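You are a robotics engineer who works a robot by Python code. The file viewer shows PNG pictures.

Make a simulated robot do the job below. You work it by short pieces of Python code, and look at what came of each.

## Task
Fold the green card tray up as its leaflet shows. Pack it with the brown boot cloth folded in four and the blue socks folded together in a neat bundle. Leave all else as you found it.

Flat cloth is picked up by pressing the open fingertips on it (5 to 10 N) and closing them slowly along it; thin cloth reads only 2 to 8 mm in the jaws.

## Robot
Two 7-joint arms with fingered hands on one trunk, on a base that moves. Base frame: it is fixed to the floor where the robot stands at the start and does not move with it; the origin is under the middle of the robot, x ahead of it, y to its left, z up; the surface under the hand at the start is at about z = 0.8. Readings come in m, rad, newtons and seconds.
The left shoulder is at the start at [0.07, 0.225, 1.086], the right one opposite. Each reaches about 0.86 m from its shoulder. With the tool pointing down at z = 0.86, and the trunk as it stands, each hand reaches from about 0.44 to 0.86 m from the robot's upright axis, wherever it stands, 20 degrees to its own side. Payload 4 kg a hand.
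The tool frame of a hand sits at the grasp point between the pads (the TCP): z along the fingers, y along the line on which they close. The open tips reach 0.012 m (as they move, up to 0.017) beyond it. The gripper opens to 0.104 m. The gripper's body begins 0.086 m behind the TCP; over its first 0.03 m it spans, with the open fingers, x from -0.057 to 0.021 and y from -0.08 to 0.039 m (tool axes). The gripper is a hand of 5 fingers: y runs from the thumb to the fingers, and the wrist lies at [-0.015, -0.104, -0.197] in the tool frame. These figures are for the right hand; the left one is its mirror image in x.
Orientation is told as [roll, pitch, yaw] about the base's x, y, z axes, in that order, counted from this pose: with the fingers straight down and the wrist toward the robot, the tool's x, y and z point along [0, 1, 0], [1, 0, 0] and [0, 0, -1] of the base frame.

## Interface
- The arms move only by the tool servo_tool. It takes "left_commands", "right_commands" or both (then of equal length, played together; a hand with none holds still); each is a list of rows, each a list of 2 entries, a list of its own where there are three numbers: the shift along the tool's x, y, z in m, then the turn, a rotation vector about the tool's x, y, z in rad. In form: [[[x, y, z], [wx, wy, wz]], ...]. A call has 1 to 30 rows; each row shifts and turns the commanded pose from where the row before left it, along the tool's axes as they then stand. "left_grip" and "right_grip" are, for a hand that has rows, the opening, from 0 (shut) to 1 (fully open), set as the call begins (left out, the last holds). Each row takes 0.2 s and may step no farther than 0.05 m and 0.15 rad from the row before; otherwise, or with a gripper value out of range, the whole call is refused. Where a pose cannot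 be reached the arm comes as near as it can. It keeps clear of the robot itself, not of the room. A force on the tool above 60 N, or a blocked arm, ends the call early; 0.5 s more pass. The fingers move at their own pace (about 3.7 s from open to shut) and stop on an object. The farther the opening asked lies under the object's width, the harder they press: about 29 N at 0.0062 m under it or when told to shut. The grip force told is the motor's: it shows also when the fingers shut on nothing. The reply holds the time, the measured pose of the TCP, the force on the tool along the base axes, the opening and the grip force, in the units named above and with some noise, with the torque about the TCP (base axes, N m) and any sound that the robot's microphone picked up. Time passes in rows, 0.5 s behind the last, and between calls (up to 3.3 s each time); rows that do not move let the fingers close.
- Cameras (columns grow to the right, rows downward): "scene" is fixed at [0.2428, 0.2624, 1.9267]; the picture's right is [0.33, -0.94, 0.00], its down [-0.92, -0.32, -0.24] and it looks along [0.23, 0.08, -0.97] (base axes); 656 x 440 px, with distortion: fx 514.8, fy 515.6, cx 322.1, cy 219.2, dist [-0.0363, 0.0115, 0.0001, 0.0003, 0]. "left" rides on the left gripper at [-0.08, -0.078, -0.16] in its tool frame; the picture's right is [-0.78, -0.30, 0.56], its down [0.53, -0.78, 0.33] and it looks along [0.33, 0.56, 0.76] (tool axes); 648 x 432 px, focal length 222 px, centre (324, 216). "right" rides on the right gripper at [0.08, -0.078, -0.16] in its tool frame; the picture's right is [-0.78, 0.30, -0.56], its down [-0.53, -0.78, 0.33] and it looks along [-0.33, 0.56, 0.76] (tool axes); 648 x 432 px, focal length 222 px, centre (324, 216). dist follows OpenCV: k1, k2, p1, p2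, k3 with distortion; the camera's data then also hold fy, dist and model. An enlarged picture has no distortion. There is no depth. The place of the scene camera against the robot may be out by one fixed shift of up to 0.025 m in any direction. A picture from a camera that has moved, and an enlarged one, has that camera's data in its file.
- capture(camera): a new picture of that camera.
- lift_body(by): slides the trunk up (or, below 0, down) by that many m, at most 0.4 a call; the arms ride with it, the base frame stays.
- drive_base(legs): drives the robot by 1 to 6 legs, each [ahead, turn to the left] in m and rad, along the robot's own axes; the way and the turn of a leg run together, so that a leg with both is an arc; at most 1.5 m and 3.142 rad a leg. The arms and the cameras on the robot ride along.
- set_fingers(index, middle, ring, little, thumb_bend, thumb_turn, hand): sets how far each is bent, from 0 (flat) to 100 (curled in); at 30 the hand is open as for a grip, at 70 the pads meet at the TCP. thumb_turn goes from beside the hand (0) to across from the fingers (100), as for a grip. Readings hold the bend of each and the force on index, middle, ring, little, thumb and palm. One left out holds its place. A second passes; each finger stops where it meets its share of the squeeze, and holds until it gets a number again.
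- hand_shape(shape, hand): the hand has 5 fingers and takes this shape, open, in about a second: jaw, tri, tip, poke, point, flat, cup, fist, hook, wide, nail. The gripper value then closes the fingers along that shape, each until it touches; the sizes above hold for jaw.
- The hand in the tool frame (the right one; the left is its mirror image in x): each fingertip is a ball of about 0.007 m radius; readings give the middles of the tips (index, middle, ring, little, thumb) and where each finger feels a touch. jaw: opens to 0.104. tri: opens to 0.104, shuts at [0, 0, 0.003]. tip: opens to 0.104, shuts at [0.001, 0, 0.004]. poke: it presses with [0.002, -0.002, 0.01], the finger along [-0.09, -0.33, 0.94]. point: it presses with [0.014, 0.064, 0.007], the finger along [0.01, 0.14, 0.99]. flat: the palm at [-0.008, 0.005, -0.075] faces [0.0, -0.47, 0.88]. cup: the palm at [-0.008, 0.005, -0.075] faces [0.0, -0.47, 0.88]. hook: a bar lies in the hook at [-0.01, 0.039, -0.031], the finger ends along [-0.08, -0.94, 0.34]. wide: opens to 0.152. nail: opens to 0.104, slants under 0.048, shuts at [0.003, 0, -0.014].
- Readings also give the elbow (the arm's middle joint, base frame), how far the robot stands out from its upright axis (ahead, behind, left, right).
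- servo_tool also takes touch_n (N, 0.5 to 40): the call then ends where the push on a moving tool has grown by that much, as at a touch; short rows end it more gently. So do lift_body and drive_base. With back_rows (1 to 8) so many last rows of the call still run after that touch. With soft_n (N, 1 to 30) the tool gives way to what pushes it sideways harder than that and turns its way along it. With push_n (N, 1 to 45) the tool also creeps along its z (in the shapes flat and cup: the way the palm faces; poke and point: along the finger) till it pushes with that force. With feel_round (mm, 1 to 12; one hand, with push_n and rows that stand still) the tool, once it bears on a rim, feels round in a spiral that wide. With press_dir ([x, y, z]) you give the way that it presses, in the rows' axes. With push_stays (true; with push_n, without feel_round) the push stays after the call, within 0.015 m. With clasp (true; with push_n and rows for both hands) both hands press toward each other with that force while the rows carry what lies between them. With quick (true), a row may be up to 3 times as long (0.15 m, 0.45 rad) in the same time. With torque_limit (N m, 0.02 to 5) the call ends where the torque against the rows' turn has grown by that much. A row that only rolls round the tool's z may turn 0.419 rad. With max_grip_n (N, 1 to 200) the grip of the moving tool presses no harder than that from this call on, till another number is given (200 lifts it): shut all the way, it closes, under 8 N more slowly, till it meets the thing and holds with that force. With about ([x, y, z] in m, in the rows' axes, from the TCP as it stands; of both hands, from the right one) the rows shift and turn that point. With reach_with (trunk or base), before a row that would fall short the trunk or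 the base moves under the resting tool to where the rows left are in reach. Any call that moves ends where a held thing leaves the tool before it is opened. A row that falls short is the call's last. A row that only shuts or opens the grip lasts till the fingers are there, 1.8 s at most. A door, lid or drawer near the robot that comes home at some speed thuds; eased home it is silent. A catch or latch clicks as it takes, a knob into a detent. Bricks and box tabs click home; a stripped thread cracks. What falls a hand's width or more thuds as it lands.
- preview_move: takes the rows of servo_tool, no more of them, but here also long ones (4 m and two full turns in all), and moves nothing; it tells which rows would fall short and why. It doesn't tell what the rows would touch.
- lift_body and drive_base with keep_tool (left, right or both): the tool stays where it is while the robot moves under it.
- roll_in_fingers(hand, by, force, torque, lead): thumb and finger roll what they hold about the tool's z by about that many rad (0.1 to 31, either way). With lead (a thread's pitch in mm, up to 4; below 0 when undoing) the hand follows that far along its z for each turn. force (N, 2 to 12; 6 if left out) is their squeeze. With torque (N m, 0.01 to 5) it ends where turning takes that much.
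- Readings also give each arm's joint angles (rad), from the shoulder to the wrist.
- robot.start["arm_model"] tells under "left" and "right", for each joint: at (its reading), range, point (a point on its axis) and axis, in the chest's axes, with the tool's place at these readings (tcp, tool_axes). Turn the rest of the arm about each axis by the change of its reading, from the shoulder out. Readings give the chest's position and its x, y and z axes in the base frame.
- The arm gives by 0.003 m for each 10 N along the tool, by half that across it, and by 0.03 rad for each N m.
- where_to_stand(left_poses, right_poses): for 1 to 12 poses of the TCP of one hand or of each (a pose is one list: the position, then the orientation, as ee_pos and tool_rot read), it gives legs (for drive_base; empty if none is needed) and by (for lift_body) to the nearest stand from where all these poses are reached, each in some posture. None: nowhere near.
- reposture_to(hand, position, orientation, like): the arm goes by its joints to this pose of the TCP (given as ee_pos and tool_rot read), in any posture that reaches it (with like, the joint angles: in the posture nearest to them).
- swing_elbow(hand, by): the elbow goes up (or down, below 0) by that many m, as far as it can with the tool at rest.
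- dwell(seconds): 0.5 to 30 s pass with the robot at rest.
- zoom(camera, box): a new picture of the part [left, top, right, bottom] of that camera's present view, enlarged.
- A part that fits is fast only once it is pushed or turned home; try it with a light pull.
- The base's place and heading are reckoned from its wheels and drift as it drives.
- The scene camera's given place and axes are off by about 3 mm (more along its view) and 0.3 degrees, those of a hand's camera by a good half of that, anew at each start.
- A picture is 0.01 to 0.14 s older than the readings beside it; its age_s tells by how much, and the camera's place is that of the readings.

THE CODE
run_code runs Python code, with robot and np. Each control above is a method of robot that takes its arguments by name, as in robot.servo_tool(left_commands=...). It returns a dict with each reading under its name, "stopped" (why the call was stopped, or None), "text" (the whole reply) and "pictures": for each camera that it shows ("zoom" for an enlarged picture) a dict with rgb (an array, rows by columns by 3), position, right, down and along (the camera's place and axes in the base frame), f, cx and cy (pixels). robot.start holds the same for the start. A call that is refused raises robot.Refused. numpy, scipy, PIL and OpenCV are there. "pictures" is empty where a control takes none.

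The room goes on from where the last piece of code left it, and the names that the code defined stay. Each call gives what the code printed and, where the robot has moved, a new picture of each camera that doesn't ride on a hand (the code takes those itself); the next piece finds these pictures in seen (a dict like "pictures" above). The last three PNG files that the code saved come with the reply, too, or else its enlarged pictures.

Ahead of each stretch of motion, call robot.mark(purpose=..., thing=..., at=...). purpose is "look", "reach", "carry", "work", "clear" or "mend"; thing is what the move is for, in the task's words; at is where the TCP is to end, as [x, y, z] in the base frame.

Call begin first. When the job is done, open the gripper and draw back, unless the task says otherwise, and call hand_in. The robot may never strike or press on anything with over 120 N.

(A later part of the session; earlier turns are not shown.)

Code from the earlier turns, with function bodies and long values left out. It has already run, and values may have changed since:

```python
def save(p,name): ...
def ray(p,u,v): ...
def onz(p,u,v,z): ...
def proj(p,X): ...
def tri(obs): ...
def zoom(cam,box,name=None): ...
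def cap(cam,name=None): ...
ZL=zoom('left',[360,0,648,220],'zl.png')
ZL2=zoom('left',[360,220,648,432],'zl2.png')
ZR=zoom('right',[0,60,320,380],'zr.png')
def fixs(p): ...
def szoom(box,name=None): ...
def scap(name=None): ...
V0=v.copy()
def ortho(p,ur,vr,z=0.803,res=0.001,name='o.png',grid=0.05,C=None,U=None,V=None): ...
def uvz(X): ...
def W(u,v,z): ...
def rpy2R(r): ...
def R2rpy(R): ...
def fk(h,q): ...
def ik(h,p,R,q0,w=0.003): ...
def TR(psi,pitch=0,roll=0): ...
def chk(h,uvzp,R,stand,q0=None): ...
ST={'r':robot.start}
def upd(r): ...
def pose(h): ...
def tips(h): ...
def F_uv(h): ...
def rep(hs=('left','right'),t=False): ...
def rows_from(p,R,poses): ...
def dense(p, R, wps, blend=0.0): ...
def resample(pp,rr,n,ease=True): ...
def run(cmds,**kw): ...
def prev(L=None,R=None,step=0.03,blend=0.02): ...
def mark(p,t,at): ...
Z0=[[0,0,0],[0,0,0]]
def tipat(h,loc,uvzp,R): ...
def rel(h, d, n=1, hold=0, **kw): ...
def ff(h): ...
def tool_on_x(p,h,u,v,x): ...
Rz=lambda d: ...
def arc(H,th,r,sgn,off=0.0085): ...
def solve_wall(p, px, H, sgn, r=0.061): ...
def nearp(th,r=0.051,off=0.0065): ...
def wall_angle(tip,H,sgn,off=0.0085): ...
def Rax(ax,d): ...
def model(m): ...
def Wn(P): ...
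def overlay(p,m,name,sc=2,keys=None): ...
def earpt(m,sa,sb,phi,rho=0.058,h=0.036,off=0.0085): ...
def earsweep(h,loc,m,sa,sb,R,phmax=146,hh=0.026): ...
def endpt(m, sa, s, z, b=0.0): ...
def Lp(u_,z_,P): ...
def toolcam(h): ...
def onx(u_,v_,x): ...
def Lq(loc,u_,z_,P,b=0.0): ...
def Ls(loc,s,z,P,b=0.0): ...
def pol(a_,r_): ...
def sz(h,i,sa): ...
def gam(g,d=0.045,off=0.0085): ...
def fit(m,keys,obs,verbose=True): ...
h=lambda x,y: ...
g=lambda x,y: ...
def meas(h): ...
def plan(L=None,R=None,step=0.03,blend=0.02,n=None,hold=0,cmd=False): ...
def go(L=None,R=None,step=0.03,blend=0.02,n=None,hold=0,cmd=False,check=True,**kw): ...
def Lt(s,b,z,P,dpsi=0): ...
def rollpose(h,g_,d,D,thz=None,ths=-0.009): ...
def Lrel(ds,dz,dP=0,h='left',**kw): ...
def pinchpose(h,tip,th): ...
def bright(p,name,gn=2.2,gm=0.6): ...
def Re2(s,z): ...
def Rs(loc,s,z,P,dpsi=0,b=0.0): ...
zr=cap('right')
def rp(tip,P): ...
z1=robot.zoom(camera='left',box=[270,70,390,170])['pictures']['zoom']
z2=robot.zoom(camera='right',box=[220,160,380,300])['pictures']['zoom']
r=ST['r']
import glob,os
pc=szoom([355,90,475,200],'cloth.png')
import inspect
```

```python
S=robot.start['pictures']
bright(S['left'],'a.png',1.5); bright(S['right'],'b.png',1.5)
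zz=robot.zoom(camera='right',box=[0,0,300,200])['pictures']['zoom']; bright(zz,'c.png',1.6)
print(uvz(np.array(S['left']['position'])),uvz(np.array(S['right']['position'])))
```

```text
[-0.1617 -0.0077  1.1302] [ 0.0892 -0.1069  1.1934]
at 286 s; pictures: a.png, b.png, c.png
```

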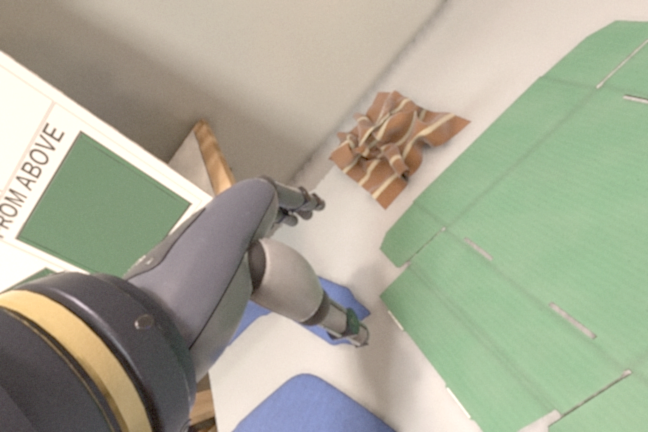

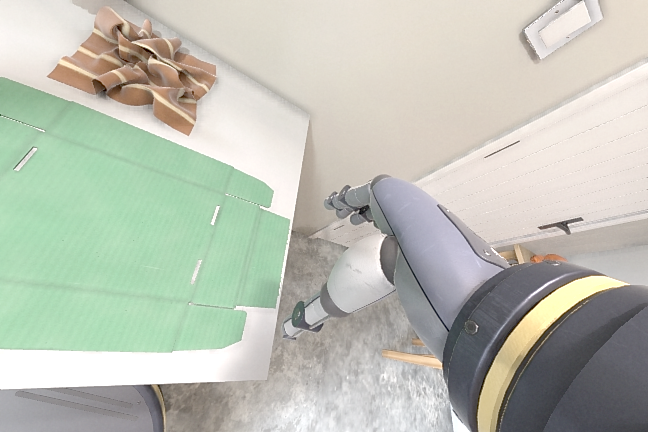

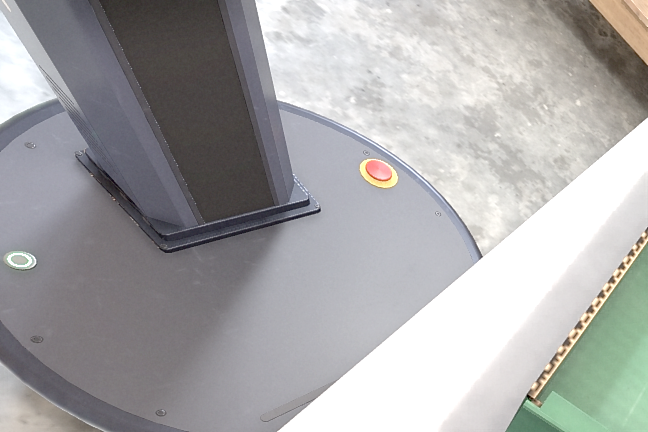

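```python
for zt in (0.2,0.25,0.3):
    print(zt,[np.round(onz(zz,u,v,zt),3) for u,v in [(163,251),(320,209),(76,153),(482,258),(290,103)]])
for nm in ['ZL','ZL2','ZR','ZS','ZC','ZSf','Z','S0','ZLF','Z2']:
    P=globals()[nm]; print(nm,np.round(uvz(np.array(P['position'])),3),np.round(P['along'],2),round(P['f']))
save(ZL,'a.png'); save(ZL2,'b.png'); save(ZR,'c.png')
```

```text
0.2 [array([-0.096, -0.078,  0.2  ]), array([-0.096,  0.116,  0.2  ]), array([-0.237, -0.075,  0.2  ]), array([0.055, 0.282, 0.2  ]), array([-0.262,  0.188,  0.2  ])]
0.25 [array([-0.062, -0.084,  0.25 ]), array([-0.063,  0.098,  0.25 ]), array([-0.194, -0.082,  0.25 ]), array([0.079, 0.254, 0.25 ]), array([-0.218,  0.165,  0.25 ])]
0.3 [array([-0.029, -0.09 ,  0.3  ]), array([-0.029,  0.079,  0.3  ]), array([-0.152, -0.088,  0.3  ]), array([0.103, 0.225, 0.3  ]), array([-0.174,  0.142,  0.3  ])]
ZL [-0.162 -0.008  1.13 ] [ 0.56  0.34 -0.76] 436
ZL2 [-0.162 -0.008  1.13 ] [ 0.56  0.34 -0.76] 452
ZR [ 0.089 -0.107  1.193] [ 0.55 -0.33 -0.76] 300
ZS [-0.24  -0.2    1.927] [ 0.23  0.08 -0.97] 1259
ZC [-0.24  -0.2    1.927] [ 0.23  0.08 -0.97] 2067
ZSf [-0.242 -0.193  1.927] [ 0.23  0.08 -0.97] 1259
Z [-0.242 -0.193  1.927] [ 0.23  0.08 -0.97] 1744
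S0 [-0.242 -0.193  1.927] [ 0.23  0.08 -0.97] 515
ZLF [-0.242 -0.193  1.927] [ 0.23  0.08 -0.97] 1190
Z2 [-0.242 -0.193  1.927] [ 0.23  0.08 -0.97] 1737
at 286 s; pictures: a.png, b.png, c.png
```

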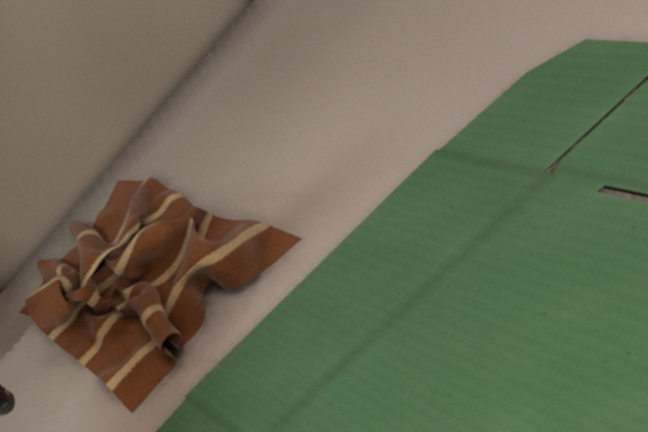

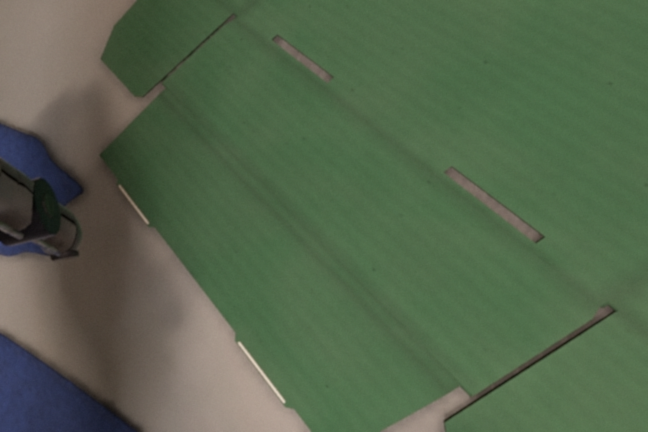

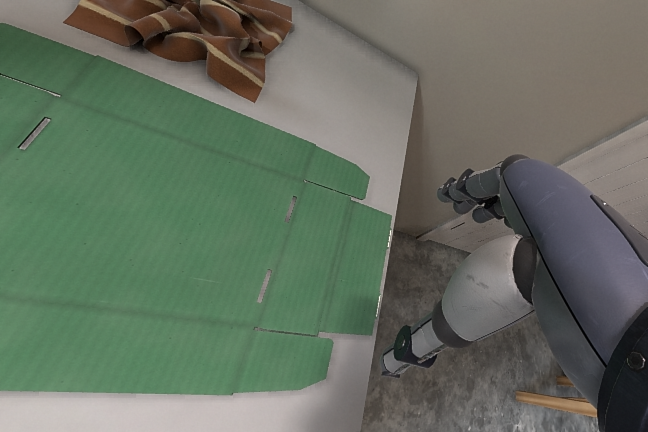

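```python
from PIL import Image, ImageDraw
names=['a','b','c_','p','c2','zr','zl','zs']
ims=[]
for nm in names:
    P=globals()[nm]; print(nm,np.round(uvz(np.array(P['position'])),3),round(P['f']))
    im=Image.fromarray(np.clip(np.array(P['rgb']).astype(float)*1.4,0,255).astype(np.uint8)).resize((432,288)); ImageDraw.Draw(im).text((5,5),nm,fill=(255,255,0)); ims.append(im)
M=Image.new('RGB',(432*3,288*3))
for i,im in enumerate(ims): M.paste(im,((i%3)*432,(i//3)*288))
M.save('a.png')
zq=szoom([60,130,330,400],None); bright(zq,'b.png',1.5)
```

```text
a [-0.242 -0.127  0.967] 738
b [-0.093 -0.122  0.977] 355
c_ [ 0.33  -0.251  1.093] 222
p [-0.067 -0.143  0.972] 1065
c2 [ 0.325 -0.102  0.96 ] 685
zr [ 0.461 -0.108  0.932] 222
zl [-0.068 -0.143  0.972] 436
zs [-0.242 -0.193  1.927] 1850
at 286 s; pictures: a.png, b.png
```

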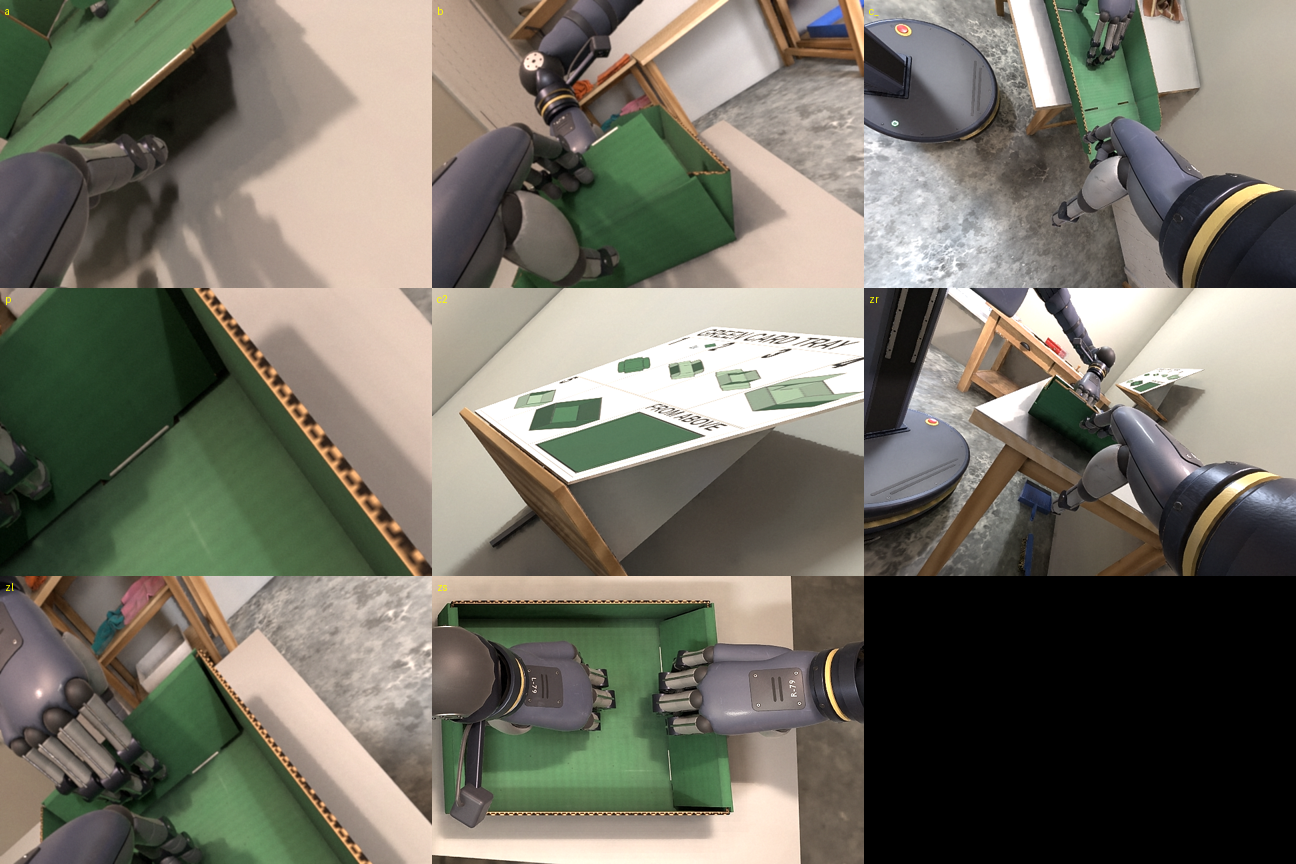

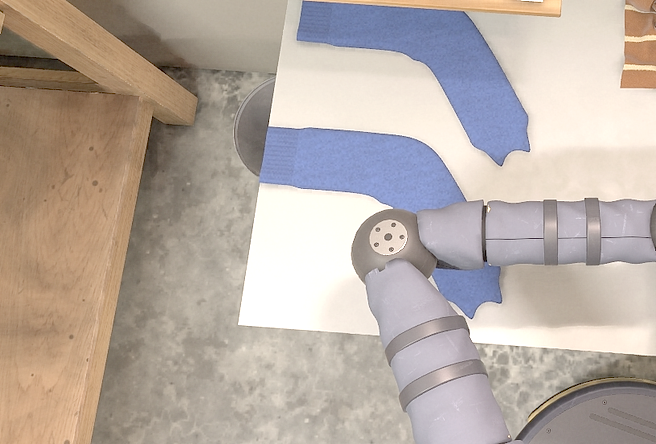

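```python
bright(zr,'a.png',1.8)
for (u,v) in [(232,325),(240,290),(285,305),(275,335),(245,420)]:
    print(np.round(uvz(onz(zr,u,v,0.0)),3))
print('leg',np.round(uvz(onz(zr,95,430,0.0)),3))
```

```text
[-0.275  0.111  0.   ]
[-0.479  0.076  0.   ]
[-0.542  0.357  0.   ]
[-0.33   0.333 -0.   ]
[0.028 0.287 0.   ]
leg [ 0.152 -0.108  0.   ]
at 286 s; pictures: a.png
```

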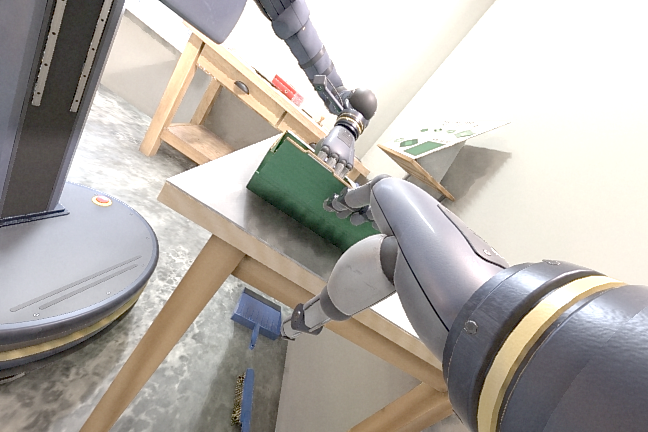

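```python
def pz(u,v,z,psi,pitch=0,roll=0):
    return list(map(float,W(u,v,z)))+list(map(float,R2rpy(TR(psi,pitch,roll))))
Lp=[pz(-0.137,0.2,0.812,-25),pz(-0.09,0.12,1.1,-25),pz(-0.09,0.27,0.94,-25),pz(-0.09,0.14,0.815,-25),pz(-0.57,0.24,0.812,0),pz(-0.59,0.045,0.815,0),pz(0.03,-0.05,0.83,-70),pz(-0.35,-0.08,0.83,-20)]
Rp=[pz(0.013,0.2,0.812,25),pz(0.13,0.12,1.1,25),pz(0.13,0.27,0.94,25),pz(0.13,0.14,0.815,25),pz(-0.31,0.1,0.812,45),pz(-0.34,-0.1,0.815,60)]
r=robot.where_to_stand(left_poses=Lp,right_poses=Rp); print(r['text'])
import dis
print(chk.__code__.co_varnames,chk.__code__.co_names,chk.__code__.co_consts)
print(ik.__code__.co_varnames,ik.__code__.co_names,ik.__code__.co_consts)
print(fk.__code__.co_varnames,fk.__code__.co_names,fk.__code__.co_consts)
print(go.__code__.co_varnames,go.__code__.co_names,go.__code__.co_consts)
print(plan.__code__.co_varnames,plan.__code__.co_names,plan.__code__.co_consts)
```

```text
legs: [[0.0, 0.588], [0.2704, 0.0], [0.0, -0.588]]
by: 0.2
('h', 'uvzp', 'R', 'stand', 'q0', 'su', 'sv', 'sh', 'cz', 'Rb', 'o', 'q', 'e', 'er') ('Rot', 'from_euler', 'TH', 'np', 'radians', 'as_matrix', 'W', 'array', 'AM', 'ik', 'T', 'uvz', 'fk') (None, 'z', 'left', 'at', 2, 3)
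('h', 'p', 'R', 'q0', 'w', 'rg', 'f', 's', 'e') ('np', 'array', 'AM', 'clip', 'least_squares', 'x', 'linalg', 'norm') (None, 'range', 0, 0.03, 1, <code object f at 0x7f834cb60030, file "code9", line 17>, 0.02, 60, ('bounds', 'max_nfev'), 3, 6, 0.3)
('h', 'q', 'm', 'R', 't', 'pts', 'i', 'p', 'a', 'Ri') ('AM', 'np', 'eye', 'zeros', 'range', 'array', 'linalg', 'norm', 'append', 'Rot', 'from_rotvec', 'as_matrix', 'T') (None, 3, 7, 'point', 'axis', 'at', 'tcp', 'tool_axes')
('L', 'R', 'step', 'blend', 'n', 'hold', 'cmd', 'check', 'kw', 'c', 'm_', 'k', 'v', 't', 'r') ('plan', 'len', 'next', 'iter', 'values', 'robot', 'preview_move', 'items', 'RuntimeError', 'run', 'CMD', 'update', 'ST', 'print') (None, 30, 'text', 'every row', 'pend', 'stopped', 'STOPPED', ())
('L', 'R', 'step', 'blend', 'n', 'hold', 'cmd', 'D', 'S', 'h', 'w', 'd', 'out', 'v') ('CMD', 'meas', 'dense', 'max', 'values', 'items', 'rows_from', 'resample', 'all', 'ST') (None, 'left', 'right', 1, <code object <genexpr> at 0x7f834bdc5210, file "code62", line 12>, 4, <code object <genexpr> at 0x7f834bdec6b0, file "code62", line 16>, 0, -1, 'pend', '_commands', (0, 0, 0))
at 286 s; pictures: scene
```

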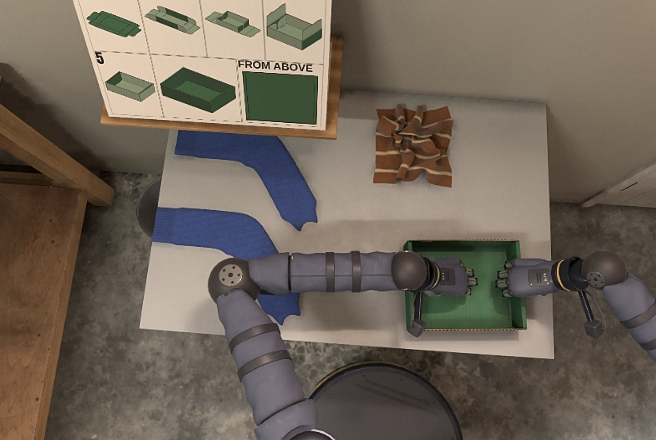

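```python
Lt=[((-0.137,0.2,0.812),-25),((-0.09,0.12,1.1),-25),((-0.09,0.27,0.94),-25),((-0.09,0.14,0.815),-25),((-0.57,0.24,0.812),0),((-0.59,0.045,0.815),0),((0.03,-0.05,0.83),-70),((-0.35,-0.08,0.83),-20),((0.03,0.19,0.812),-80)]
Rt=[((0.013,0.2,0.812),25),((0.13,0.12,1.1),25),((0.13,0.27,0.94),25),((0.13,0.14,0.815),25),((-0.31,0.1,0.812),45),((-0.34,-0.1,0.815),60),((0.03,0.19,0.812),90),((0.05,-0.05,0.83),90)]
print(chk('left',(0.007,-0.057,0.8146),TR(-85.6),(-0.05,-0.503,-15.2,1.086)))
for st in [(-0.045,-0.384,10,1.086),(-0.045,-0.384,10,1.2),(-0.07,-0.385,10,1.15),(-0.11,-0.39,15,1.15)]:
    print(st)
    for h_,T_ in (('left',Lt),('right',Rt)):
        for pp,ps in T_:
            o=chk(h_,pp,TR(ps),st); print('  ',h_,pp,ps,o if not isinstance(o,tuple) else [np.round(x,3) for x in o])
```

```text
27, -0.059,  1.059])]
   left (-0.09, 0.14, 0.815) -25 [array([ 0.716,  0.248, -1.062,  1.64 ,  0.451, -1.204,  0.491]), np.float64(0.0), np.float64(0.0), array([-0.38 , -0.149,  0.962])]
   left (-0.57, 0.24, 0.812) 0 [array([ 0.894,  0.591, -0.568,  0.769,  0.996, -0.904, -0.337]), np.float64(0.0), np.float64(0.0), array([-0.491, -0.159,  1.038])]
   left (-0.59, 0.045, 0.815) 0 [array([ 0.183,  1.166, -0.376,  1.584,  1.178, -0.767, -0.021]), np.float64(0.0), np.float64(0.0), array([-0.582, -0.364,  1.069])]
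   left (0.03, -0.05, 0.83) -70 [array([ 0.651,  0.195, -1.286,  1.961,  0.665, -1.251,  0.085]), np.float64(0.0), np.float64(0.0), array([-0.358, -0.162,  0.943])]
   left (-0.35, -0.08, 0.83) -20 [array([ 0.18 ,  1.399, -0.849,  2.371,  0.526, -0.715,  0.71 ]), np.float64(0.0), np.float64(0.0), array([-0.601, -0.385,  1.133])]
   left (0.03, 0.19, 0.812) -80 [array([ 0.934, -0.229, -0.874,  0.77 ,  1.059, -1.16 , -0.922]), np.float64(0.0), np.float64(0.0), array([-0.236, -0.079,  1.021])]
   right (0.013, 0.2, 0.812) 25 [array([ 0.59 ,  0.616, -0.819,  1.745,  0.512, -1.156,  0.552]), np.float64(0.0), np.float64(0.0), array([ 0.312, -0.082,  0.977])]
   right (0.13, 0.12, 1.1) 25 [array([ 0.915,  0.993, -0.392,  2.21 ,  1.2  , -1.74 ,  0.582]), np.float64(0.0), np.float64(0.0), array([ 0.405, -0.072,  1.101])]
   right (0.13, 0.27, 0.94) 25 [array([ 0.782,  0.801, -0.601,  1.655,  0.903, -1.282,  0.235]), np.float64(0.0), np.float64(0.0), array([ 0.359, -0.06 ,  1.043])]
   right (0.13, 0.14, 0.815) 25 [array([ 0.304,  0.988, -0.642,  2.005,  0.644, -1.002,  0.538]), np.float64(0.0), np.float64(0.0), array([ 0.417, -0.158,  1.022])]
   right (-0.31, 0.1, 0.812) 45 [array([ 0.809, -0.099, -1.172,  1.293,  0.352, -1.166,  0.601]), np.float64(0.0), np.float64(0.0), array([ 0.072, -0.047,  0.98 ])]
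   right (-0.34, -0.1, 0.815) 60 [array([ 0.648, -0.164, -1.417,  1.63 ,  0.227, -1.342,  0.7  ]), np.float64(0.0), np.float64(0.0), array([ 0.058, -0.095,  0.945])]
   right (0.03, 0.19, 0.812) 90 [array([ 0.658,  0.547, -0.614,  1.384,  1.312, -1.35 , -1.019]), np.float64(0.0), np.float64(0.0), array([ 0.291, -0.062,  0.982])]
   right (0.05, -0.05, 0.83) 90 [array([ 0.282,  1.084, -0.809,  2.306,  1.189, -0.97 , -0.481]), np.float64(0.0), np.float64(0.0), array([ 0.435, -0.168,  1.043])]
(-0.07, -0.385, 10, 1.15)
   left (-0.137, 0.2, 0.812) -25 [array([ 0.863,  0.21 , -0.99 ,  1.48 ,  0.598, -1.211,  0.364]), np.float64(0.0), np.float64(0.0), array([-0.4  , -0.113,  0.946])]
   left (-0.09, 0.12, 1.1) -25 [array([ 1.365,  0.088, -0.853,  1.745,  0.931, -1.824,  0.672]), np.float64(0.0), np.float64(0.0), array([-0.374, -0.037,  1.096])]
   left (-0.09, 0.27, 0.94) -25 [array([ 1.186, -0.023, -0.929,  1.149,  0.723, -1.318,  0.293]), np.float64(0.0), np.float64(0.0), array([-0.334, -0.046,  1.038])]
   left (-0.09, 0.14, 0.815) -25 [array([ 0.807,  0.191, -1.068,  1.681,  0.486, -1.326,  0.546]), np.float64(0.0), np.float64(0.0), array([-0.391, -0.124,  0.931])]
   left (-0.57, 0.24, 0.812) 0 [array([ 0.899,  0.646, -0.597,  0.985,  0.946, -1.02 , -0.155]), np.float64(0.0), np.float64(0.0), array([-0.529, -0.17 ,  0.995])]
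   left (-0.59, 0.045, 0.815) 0 [array([ 0.279,  1.291, -0.476,  1.737,  1.176, -0.798,  0.16 ]), np.float64(0.0), np.float64(0.0), array([-0.621, -0.366,  1.059])]
   left (0.03, -0.05, 0.83) -70 [array([ 0.75 ,  0.095, -1.274,  1.978,  0.711, -1.358,  0.178]), np.float64(0.0), np.float64(0.0), array([-0.356, -0.131,  0.912])]
   left (-0.35, -0.08, 0.83) -20 [array([ 0.264,  1.382, -0.776,  2.493,  0.653, -0.892,  0.702]), np.float64(0.002), np.float64(0.004), array([-0.626, -0.378,  1.081])]
   left (0.03, 0.19, 0.812) -80 [array([ 1.004, -0.267, -0.881,  0.807,  1.057, -1.216, -0.82 ]), np.float64(0.0), np.float64(0.0), array([-0.25 , -0.07 ,  0.992])]
   right (0.013, 0.2, 0.812) 25 [array([ 0.632,  0.696, -0.758,  1.843,  0.618, -1.245,  0.528]), np.float64(0.0), np.float64(0.0), array([ 0.309, -0.078,  0.947])]
   right (0.13, 0.12, 1.1) 25 [array([ 1.042,  1.005, -0.344,  2.13 ,  1.306, -1.836,  0.528]), np.float64(0.0), np.float64(0.0), array([ 0.381, -0.065,  1.074])]
   right (0.13, 0.27, 0.94) 25 [array([ 0.85 ,  0.844, -0.544,  1.661,  0.984, -1.377,  0.192]), np.float64(0.0), np.float64(0.0), array([ 0.344, -0.056,  1.013])]
   right (0.13, 0.14, 0.815) 25 [array([ 0.329,  1.108, -0.565,  2.076,  0.795, -1.039,  0.513]), np.float64(0.0), np.float64(0.0), array([ 0.414, -0.161,  1.007])]
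   right (-0.31, 0.1, 0.812) 45 [array([ 0.86 , -0.022, -1.141,  1.471,  0.421, -1.301,  0.61 ]), np.float64(0.0), np.float64(0.0), array([ 0.07 , -0.03 ,  0.942])]
   right (-0.34, -0.1, 0.815) 60 [array([ 0.725, -0.121, -1.386,  1.804,  0.307, -1.483,  0.731]), np.float64(0.0), np.float64(0.0), array([ 0.043, -0.072,  0.909])]
   right (0.03, 0.19, 0.812) 90 [array([ 0.69 ,  0.612, -0.555,  1.468,  1.361, -1.45 , -0.971]), np.float64(0.0), np.float64(0.0), array([ 0.285, -0.06 ,  0.948])]
   right (0.05, -0.05, 0.83) 90 [array([ 0.266,  1.211, -0.651,  2.393,  1.362, -1.006, -0.498]), np.float64(0.0), np.float64(0.0), array([ 0.431, -0.176,  1.031])]
(-0.11, -0.39, 15, 1.15)
   left (-0.137, 0.2, 0.812) -25 [array([ 0.917,  0.001, -1.059,  1.3  ,  0.571, -1.174,  0.357]), np.float64(0.0), np.float64(0.0), array([-0.398, -0.117,  0.957])]
   left (-0.09, 0.12, 1.1) -25 [array([ 1.404, -0.11 , -0.91 ,  1.574,  0.881, -1.758,  0.648]), np.float64(0.0), np.float64(0.0), array([-0.379, -0.054,  1.108])]
   left (-0.09, 0.27, 0.94) -25 [array([ 1.25 , -0.266, -0.953,  0.881,  0.706, -1.229,  0.245]), np.float64(0.0), np.float64(0.0), array([-0.325, -0.063,  1.062])]
   left (-0.09, 0.14, 0.815) -25 [array([ 0.856, -0.012, -1.143,  1.504,  0.464, -1.291,  0.54 ]), np.float64(0.0), np.float64(0.0), array([-0.39 , -0.129,  0.94 ])]
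   left (-0.57, 0.24, 0.812) 0 [array([ 0.966,  0.487, -0.689,  0.96 ,  0.869, -1.02 , -0.079]), np.float64(0.0), np.float64(0.0), array([-0.549, -0.173,  0.994])]
   left (-0.59, 0.045, 0.815) 0 [array([ 0.428,  1.043, -0.508,  1.774,  0.981, -1.009,  0.197]), np.float64(0.0), np.float64(0.0), array([-0.639, -0.368,  0.998])]
   left (0.03, -0.05, 0.83) -70 [array([ 0.78 , -0.095, -1.336,  1.799,  0.714, -1.325,  0.146]), np.float64(0.0), np.float64(0.0), array([-0.356, -0.143,  0.921])]
   left (-0.35, -0.08, 0.83) -20 [array([ 0.324,  1.003, -0.761,  2.476,  0.621, -1.22 ,  0.561]), np.float64(0.0), np.float64(0.0), array([-0.626, -0.379,  0.975])]
   left (0.03, 0.19, 0.812) -80 [array([ 1.267, -0.381, -1.543,  0.612,  1.758, -0.903, -0.836]), np.float64(0.015), np.float64(0.034), array([-0.283, -0.069,  1.061])]
   right (0.013, 0.2, 0.812) 25 [array([ 0.488,  0.91 , -0.623,  1.913,  0.709, -1.158,  0.522]), np.float64(0.0), np.float64(0.0), array([ 0.305, -0.089,  0.971])]
   right (0.13, 0.12, 1.1) 25 [array([ 0.72 ,  1.177,  0.032,  2.132,  1.383, -1.82 ,  0.414]), np.float64(0.0), np.float64(0.0), array([ 0.358, -0.091,  1.068])]
   right (0.13, 0.27, 0.94) 25 [array([ 0.686,  1.047, -0.391,  1.681,  1.101, -1.311,  0.132]), np.float64(0.0), np.float64(0.0), array([ 0.33 , -0.073,  1.029])]
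   right (0.13, 0.14, 0.815) 25 [array([ 0.379,  1.485, -0.801,  2.081,  0.878, -0.69 ,  0.673]), np.float64(0.0), np.float64(0.0), array([ 0.398, -0.152,  1.116])]
   right (-0.31, 0.1, 0.812) 45 [array([ 0.801,  0.187, -1.072,  1.677,  0.433, -1.351,  0.629]), np.float64(0.0), np.float64(0.0), array([ 0.069, -0.019,  0.929])]
   right (-0.34, -0.1, 0.815) 60 [array([ 0.683,  0.061, -1.332,  1.999,  0.287, -1.542,  0.755]), np.float64(0.0), np.float64(0.0), array([ 0.035, -0.059,  0.897])]
   right (0.03, 0.19, 0.812) 90 [array([ 0.549,  0.773, -0.396,  1.518,  1.435, -1.459, -1.029]), np.float64(0.0), np.float64(0.0), array([ 0.27 , -0.069,  0.954])]
   right (0.05, -0.05, 0.83) 90 [array([ 0.454,  1.612, -1.005,  2.406,  1.602, -0.626, -0.704]), np.float64(0.0), np.float64(0.001), array([ 0.406, -0.168,  1.152])]
at 286 s; pictures: none, as the robot has not moved
```

```python
def pre(u,v,z,psi,new=(-0.045,-0.384,10.0),old=(-0.05,-0.503,-15.2)):
    d=np.array([u-new[0],v-new[1]]); a_=np.radians(old[2]-new[2])
    d=np.array([[np.cos(a_),-np.sin(a_)],[np.sin(a_),np.cos(a_)]])@d
    return W(old[0]+d[0],old[1]+d[1],z),TR(psi+old[2]-new[2])
pL,RL=meas('left'); pR,RR=meas('right')
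tl=pre(-0.142,0.15,0.915,-25); tr=pre(0.02,0.15,0.915,25)
print(uvz(tl[0]),uvz(tr[0]))
mark('clear','green card tray',tr[0])
# ease off and open the right pinch
Lrel(0.003,0.017,dP=7,h='right',n=2,hold=3,right_grip=0.38)
print(uvz(meas('right')[0]),ST['r']['right_width'],ST['r']['right_finger forces'],ST['r'].get('heard'))
pL,RL=meas('left'); pR,RR=meas('right')
up=np.array([0,0,1.0])
Lw=[(pL+up*0.085,RL),tl]; Rw=[(pR+up*0.07,TR(94.4)),tr]
c_=plan(Lw,Rw,step=0.025,blend=0.015)
print(len(c_['left_commands']),robot.preview_move(**c_)['text'])
```

```text
[0.0896 0.0215 0.915 ] [ 0.2362 -0.0475  0.915 ]
[ 0.1651 -0.0521  0.8324] 0.0396 [0.0, 0.0, 0.0, 0.1, 0.1, 0.0] None
21 every row is in reach
left fingertips at the last pose, as now bent (base frame): [[0.58, -0.03, 0.902], [0.588, -0.015, 0.903], [0.599, -0.003, 0.906], [0.606, 0.011, 0.92], [0.502, 0.032, 0.903]]
right fingertips at the last pose, as now bent (base frame): [[0.539, -0.145, 0.91], [0.544, -0.161, 0.911], [0.549, -0.177, 0.914], [0.555, -0.19, 0.926], [0.489, -0.164, 0.911]]
at 288 s; pictures: scene
```

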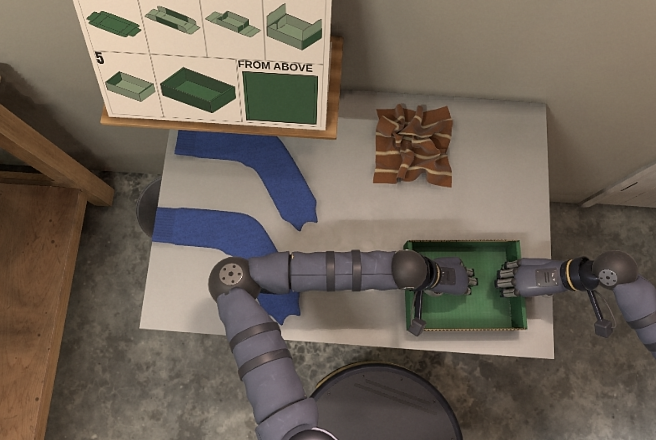

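```python
Lw=[(pL+up*0.098,RL),(tl[0]+up*0.009,tl[1])]; Rw=[(pR+up*0.075,TR(94.4)),tr]
go(Lw,Rw,step=0.03,blend=0.015,left_grip=0.38,right_grip=0.38,max_grip_n=200)
print(uvz(meas('left')[0]),uvz(meas('right')[0]),ST['r']['stands out'],ST['r']['left_elbow'],ST['r']['right_elbow'])
pt=szoom([385,215,555,355],'a.png')
ps=szoom([130,100,350,340],'b.png')
ortho(ps,(-0.68,-0.24),(-0.2,0.33),z=0.803,res=0.0007,name='c.png')
```

```text
STOPPED stopped in row 4 (left hand): the held thing left the tool; the commanded pose is now the measured one
[ 0.0055 -0.0576  0.8452] [ 0.1657 -0.0501  0.9008] [0.6, 0.27, 0.52, 0.49] [0.302, 0.453, 1.025] [0.339, -0.416, 1.066]
at 289 s; pictures: scene, a.png, b.png, c.png
```

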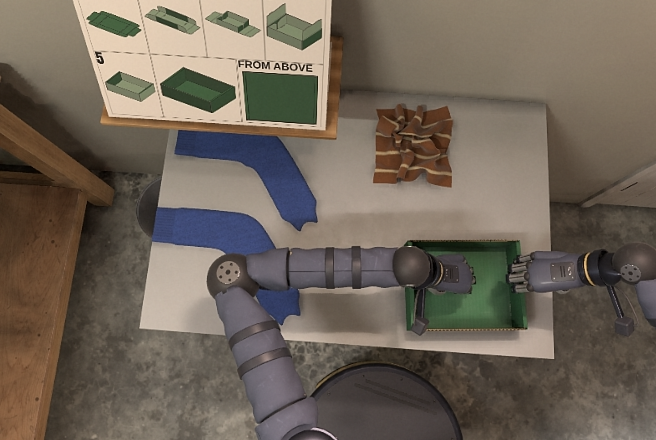

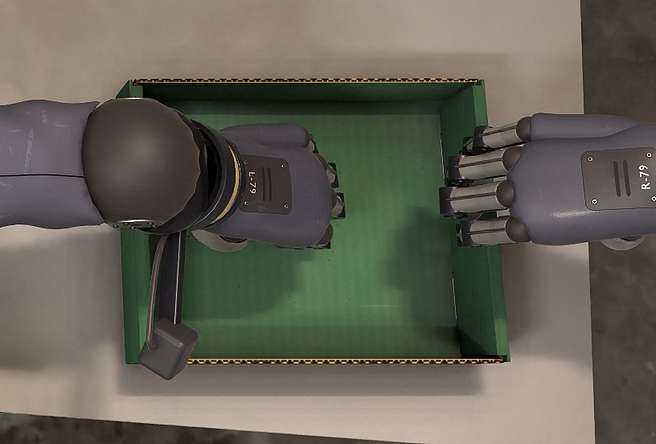

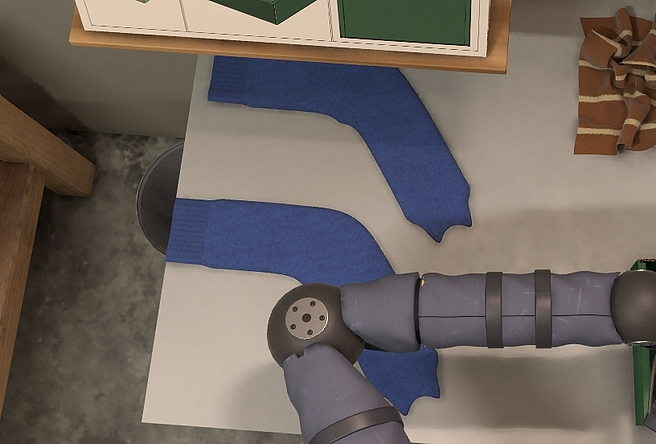

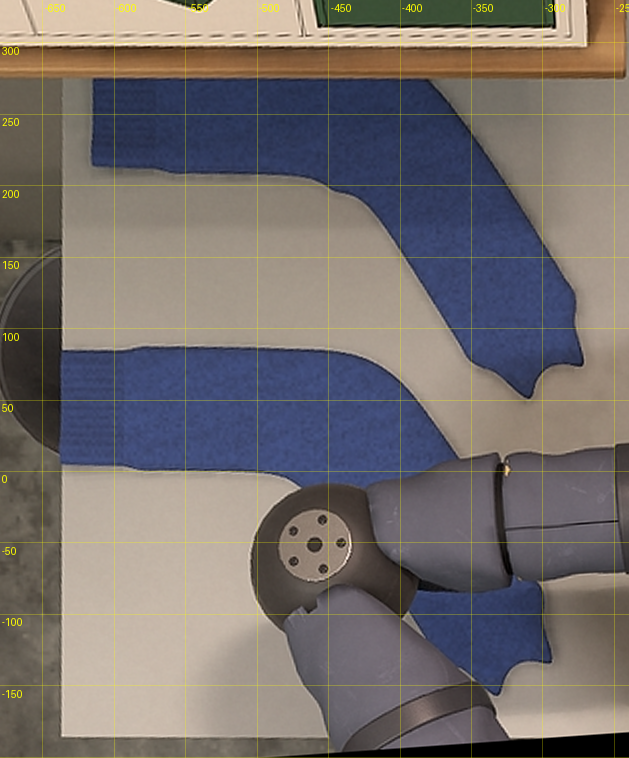

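```python
pL,RL=meas('left'); pR,RR=meas('right')
Lw=[(pL+up*0.055,RL),tl]; Rw=[(pR+up*0.012,RR),tr]
go(Lw,Rw,step=0.03,blend=0.012,left_grip=0.38,right_grip=0.38,max_grip_n=200)
print(uvz(meas('left')[0]),uvz(meas('right')[0]),ST['r']['stands out'],ST['r']['left_elbow'],ST['r']['right_elbow'])
if ST['r']['stopped'] is None:
    ps=szoom([130,100,350,340],'b.png')
    mark('reach','brown boot cloth',W(-0.142,0.15,0.915))
    r=upd(robot.drive_base(legs=[[0.12,0.44]])); print(ST['r']['text'])
    print(uvz(meas('left')[0]),uvz(meas('right')[0]))
    pl=cap('left','l.png'); pr=cap('right','r.png')
```

```text
[0.0896 0.0213 0.9153] [ 0.2361 -0.0487  0.916 ] [0.61, 0.27, 0.43, 0.54] [0.368, 0.366, 1.067] [0.281, -0.479, 1.104]
clock: 295.4
left_ee_pos: [0.6063, 0.2583, 0.9143]
left_tool_rot: [-0.004, 0.0, -0.171]
left_wrist_force: [-0.8, 0.2, -1.0]
left_wrist_torque: [-0.11, -0.38, -0.1]
left_width: 0.0378
left_gripper_force: 0.0
left_shape: jaw
left_bend: [55.0, 55.0, 54.0, 55.0, 56.0, 100.0]
left_finger forces: [0.0, 0.0, 0.1, 0.1, 0.0, 0.1]
left_fingertips: [[-0.0058, 0.0272, 0.0041], [0.011, 0.0275, 0.0045], [0.0269, 0.0275, 0.0001], [0.0427, 0.0292, -0.0134], [0.0005, -0.0269, 0.0028]]
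left_joint angles: [1.496, 0.501, -1.398, 1.824, 1.117, -1.227, 0.749]
left_elbow: [0.294, 0.514, 1.067]
right_ee_pos: [0.6482, 0.1011, 0.9159]
right_tool_rot: [0.0, -0.003, 0.703]
right_wrist_force: [-1.6, 0.4, -0.9]
right_wrist_torque: [-0.02, -0.15, -0.11]
right_width: 0.0396
right_gripper_force: 0.0
right_shape: jaw
right_bend: [55.0, 56.0, 55.0, 55.0, 54.0, 100.0]
right_finger forces: [0.0, 0.0, 0.1, 0.1, 0.1, 0.0]
right_fingertips: [[0.0053, 0.0263, 0.0041], [-0.011, 0.0271, 0.0031], [-0.0277, 0.028, -0.0003], [-0.0418, 0.0293, -0.0112], [0.0, -0.0276, 0.003]]
right_joint angles: [1.66, 0.937, -1.581, 2.121, 1.108, -1.216, 1.011]
right_elbow: [0.573, -0.289, 1.104]
trunk travel left (down, up): [-0.581, 0.359]
robot x, y, heading: [0.1189, 0.0245, 0.435]
stands out: [0.61, 0.27, 0.43, 0.54]
chest position: [0.1162, 0.0263, 1.0855]
chest axes: [[0.9055, 0.4243, -0.0006], [-0.4243, 0.9055, -0.0003], [0.0004, 0.0005, 1.0]]
[-0.1411  0.1497  0.9143] [0.0216 0.1489 0.9159]
at 295 s; pictures: scene, b.png, l.png, r.png
```

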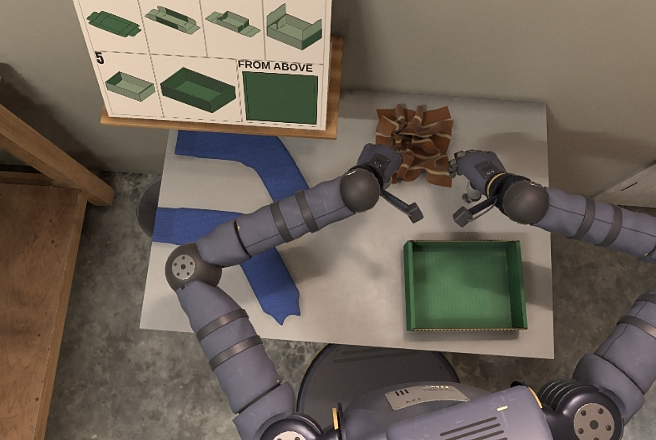

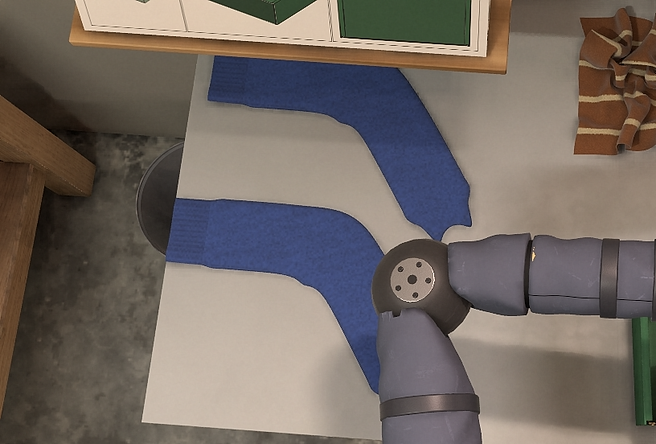

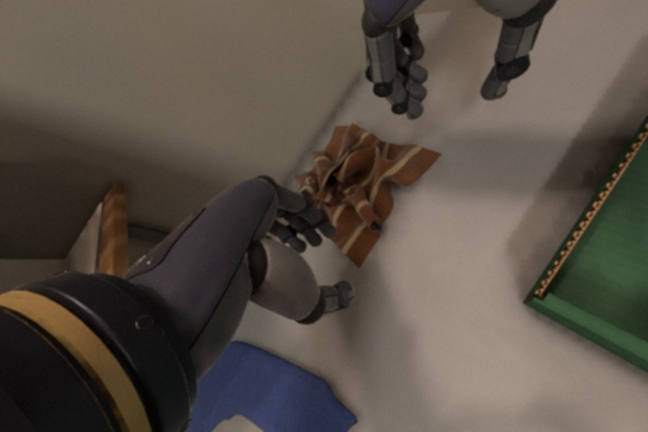

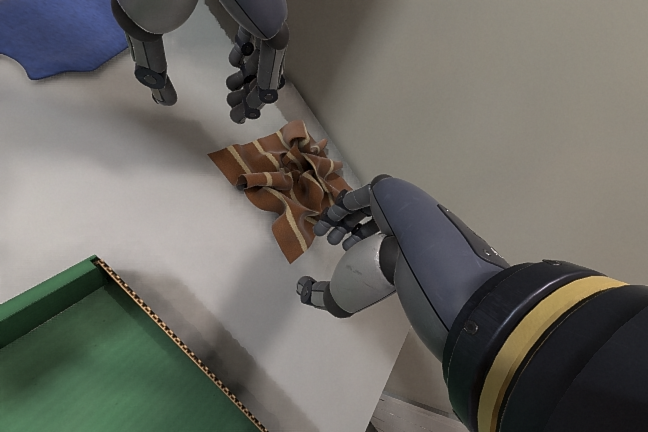

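```python
zl=robot.zoom(camera='left',box=[290,110,470,290])['pictures']['zoom']
zr=robot.zoom(camera='right',box=[180,110,360,290])['pictures']['zoom']
ortho(zl,(-0.2,0.08),(0.14,0.42),z=0.802,res=0.0005,name='a.png')
ortho(zr,(-0.2,0.08),(0.14,0.42),z=0.802,res=0.0005,name='b.png')
pt=szoom([385,215,555,355],'c.png')
```

```text
at 295 s; pictures: a.png, b.png, c.png
```

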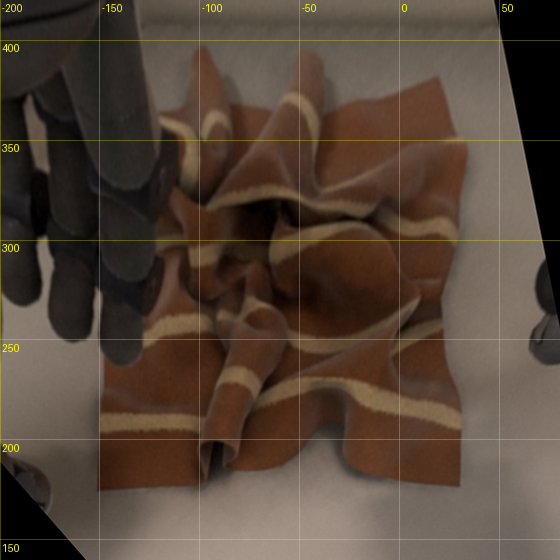

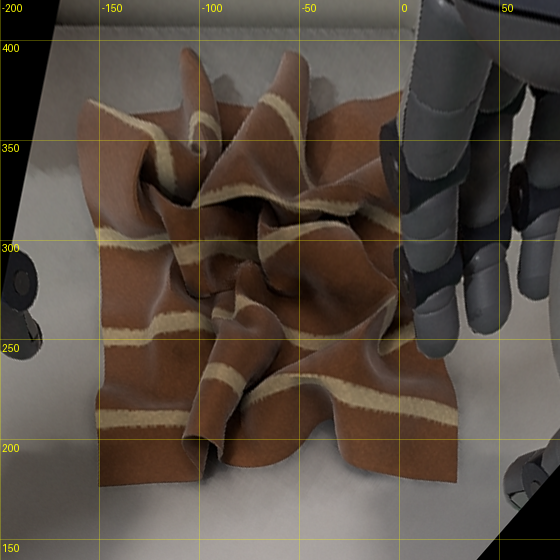

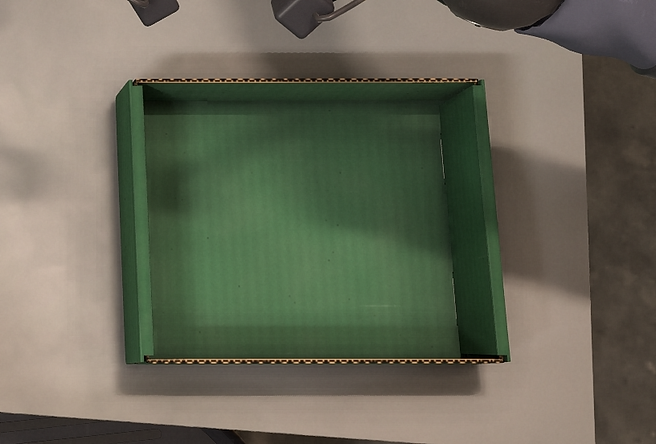

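```python
gL=(W(-0.133,0.205,0.816),TR(-25,1)); gR=(W(0.0114,0.209,0.816),TR(25,1))
mark('reach','brown boot cloth',gL[0])
go([(gL[0]+up*0.035-0.008*np.r_[V0[:2],0],gL[1]),gL],[(gR[0]+up*0.035-0.008*np.r_[V0[:2],0],gR[1]),gR],step=0.022,blend=0.02)
def st():
    r=ST['r']
    for h_ in ('left','right'):
        print(h_,np.round(uvz(np.array(r[h_+'_ee_pos'])),4),'w',r[h_+'_width'],'gf',r[h_+'_gripper_force'],'F',r.get(h_+'_mean force',r[h_+'_wrist_force']),'ff',r[h_+'_finger forces'])
    print('stopped',r['stopped'],'heard',r.get('heard'),'t',r['clock'])
st()
upd(robot.servo_tool(left_commands=[Z0]*5,right_commands=[Z0]*5,push_n=7)); st()
zl=robot.zoom(camera='left',box=[250,150,430,330])['pictures']['zoom']; bright(zl,'a.png',1.6)
zr=robot.zoom(camera='right',box=[220,150,400,330])['pictures']['zoom']; bright(zr,'b.png',1.6)
```

```text
left [-0.133   0.2044  0.8157] w 0.0378 gf 0.0 F [-0.4, 0.7, 1.1] ff [0.0, 0.0, 0.1, 0.0, 0.0, 0.1]
right [0.011  0.2088 0.8163] w 0.0396 gf 0.0 F [-2.3, 0.0, 1.2] ff [0.0, 0.1, 0.0, 0.0, 0.0, 0.0]
stopped None heard None t 297.4
left [-0.1329  0.2045  0.8125] w 0.0396 gf 0.1 F [0.58, 0.53, 3.6] ff [0.0, 0.0, 0.0, 0.0, 0.7, 0.1]
right [0.011  0.2083 0.8125] w 0.0389 gf 0.0 F [-2.15, -0.14, 3.41] ff [0.0, 0.0, 0.1, 0.0, 0.1, 0.0]
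stopped None heard None t 298.9
at 299 s; pictures: scene, a.png, b.png
```

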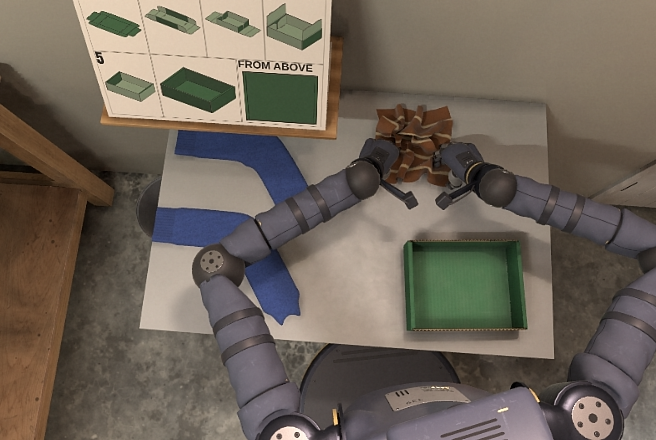

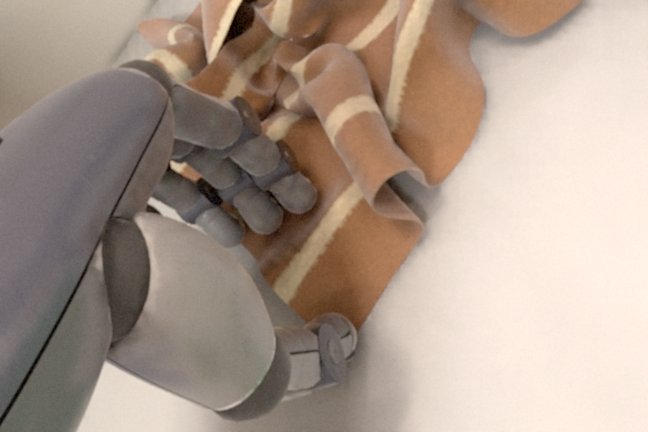

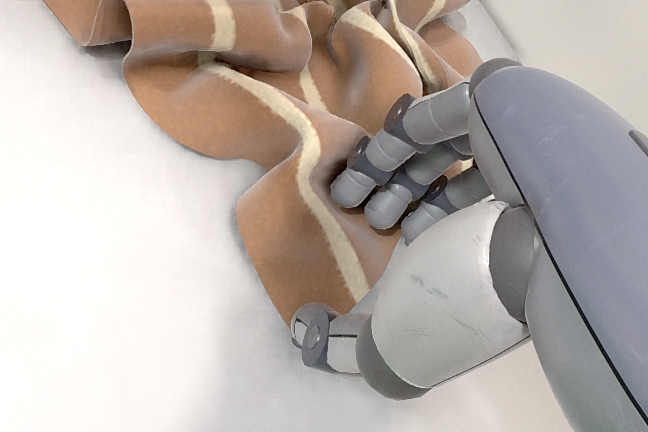

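```python
def dz_rows(dl,n=1,hold=0): return [[[0,0,float(dl/n)],[0,0,0]]]*n+[Z0]*hold
upd(robot.servo_tool(left_commands=dz_rows(0.0035,1,2),right_commands=dz_rows(0.004,1,2))); st()
print(ST['r'].get('left_touch'),ST['r'].get('right_touch'))
```

```text
left [-0.1328  0.2043  0.8125] w 0.0396 gf 0.0 F [0.52, 1.54, 9.29] ff [0.0, 0.0, 0.0, 0.1, 3.8, 0.1]
right [0.011  0.2081 0.812 ] w 0.0396 gf 0.1 F [-1.87, -1.77, 10.96] ff [0.0, 0.1, 0.0, 0.0, 1.4, 0.0]
stopped None heard None t 299.9
[None, None, None, None, [-0.0028, -0.0308, 0.0122]] [None, None, None, None, [0.0047, -0.0315, 0.0119]]
at 300 s; pictures: scene
```

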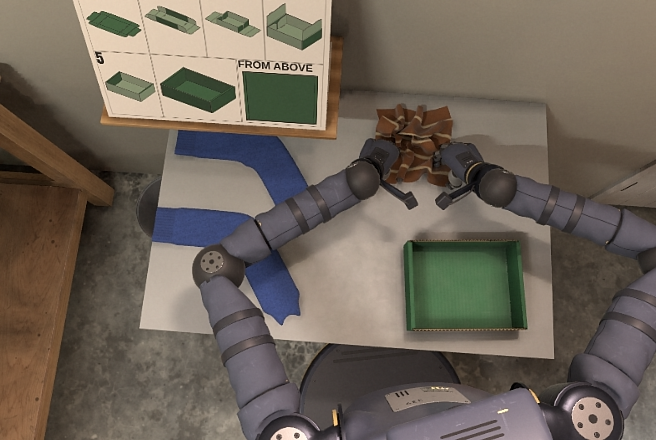

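```python
mark('work','brown boot cloth',gL[0])
upd(robot.servo_tool(left_commands=[Z0]*9,right_commands=[Z0]*9,left_grip=0,right_grip=0,push_n=8,max_grip_n=20)); st()
print(ST['r'].get('left_touch'),ST['r'].get('right_touch'),ST['r']['left_fingertips'],ST['r']['right_fingertips'])
def hz(l='a.png',r='b.png',gain=1.6):
    global zl,zr
    zl=robot.zoom(camera='left',box=[250,150,430,330])['pictures']['zoom']; bright(zl,l,gain)
    zr=robot.zoom(camera='right',box=[220,150,400,330])['pictures']['zoom']; bright(zr,r,gain)
hz()
```

```text
left [-0.1326  0.2035  0.8129] w 0.0 gf 20.0 F [-1.8, 0.1, 7.75] ff [0.0, 0.0, 0.0, 0.0, 2.9, 0.1]
right [0.011  0.2082 0.8108] w 0.0 gf 20.1 F [-2.95, -1.07, 7.68] ff [0.0, 0.0, 0.0, 0.0, 0.0, 0.0]
stopped None heard None t 304.0
[None, None, None, None, [-0.0029, -0.0139, 0.0129]] None [[-0.0045, 0.0031, 0.0044], [0.0098, 0.0018, 0.0041], [0.0267, 0.0001, -0.0004], [0.0427, 0.0021, -0.0116], [0.0005, -0.0101, 0.0038]] [[0.0063, 0.0001, 0.0027], [-0.0107, -0.0021, 0.0028], [-0.0277, -0.0004, -0.0001], [-0.0427, 0.0019, -0.0118], [-0.0004, -0.0122, 0.0011]]
at 304 s; pictures: scene, a.png, b.png
```

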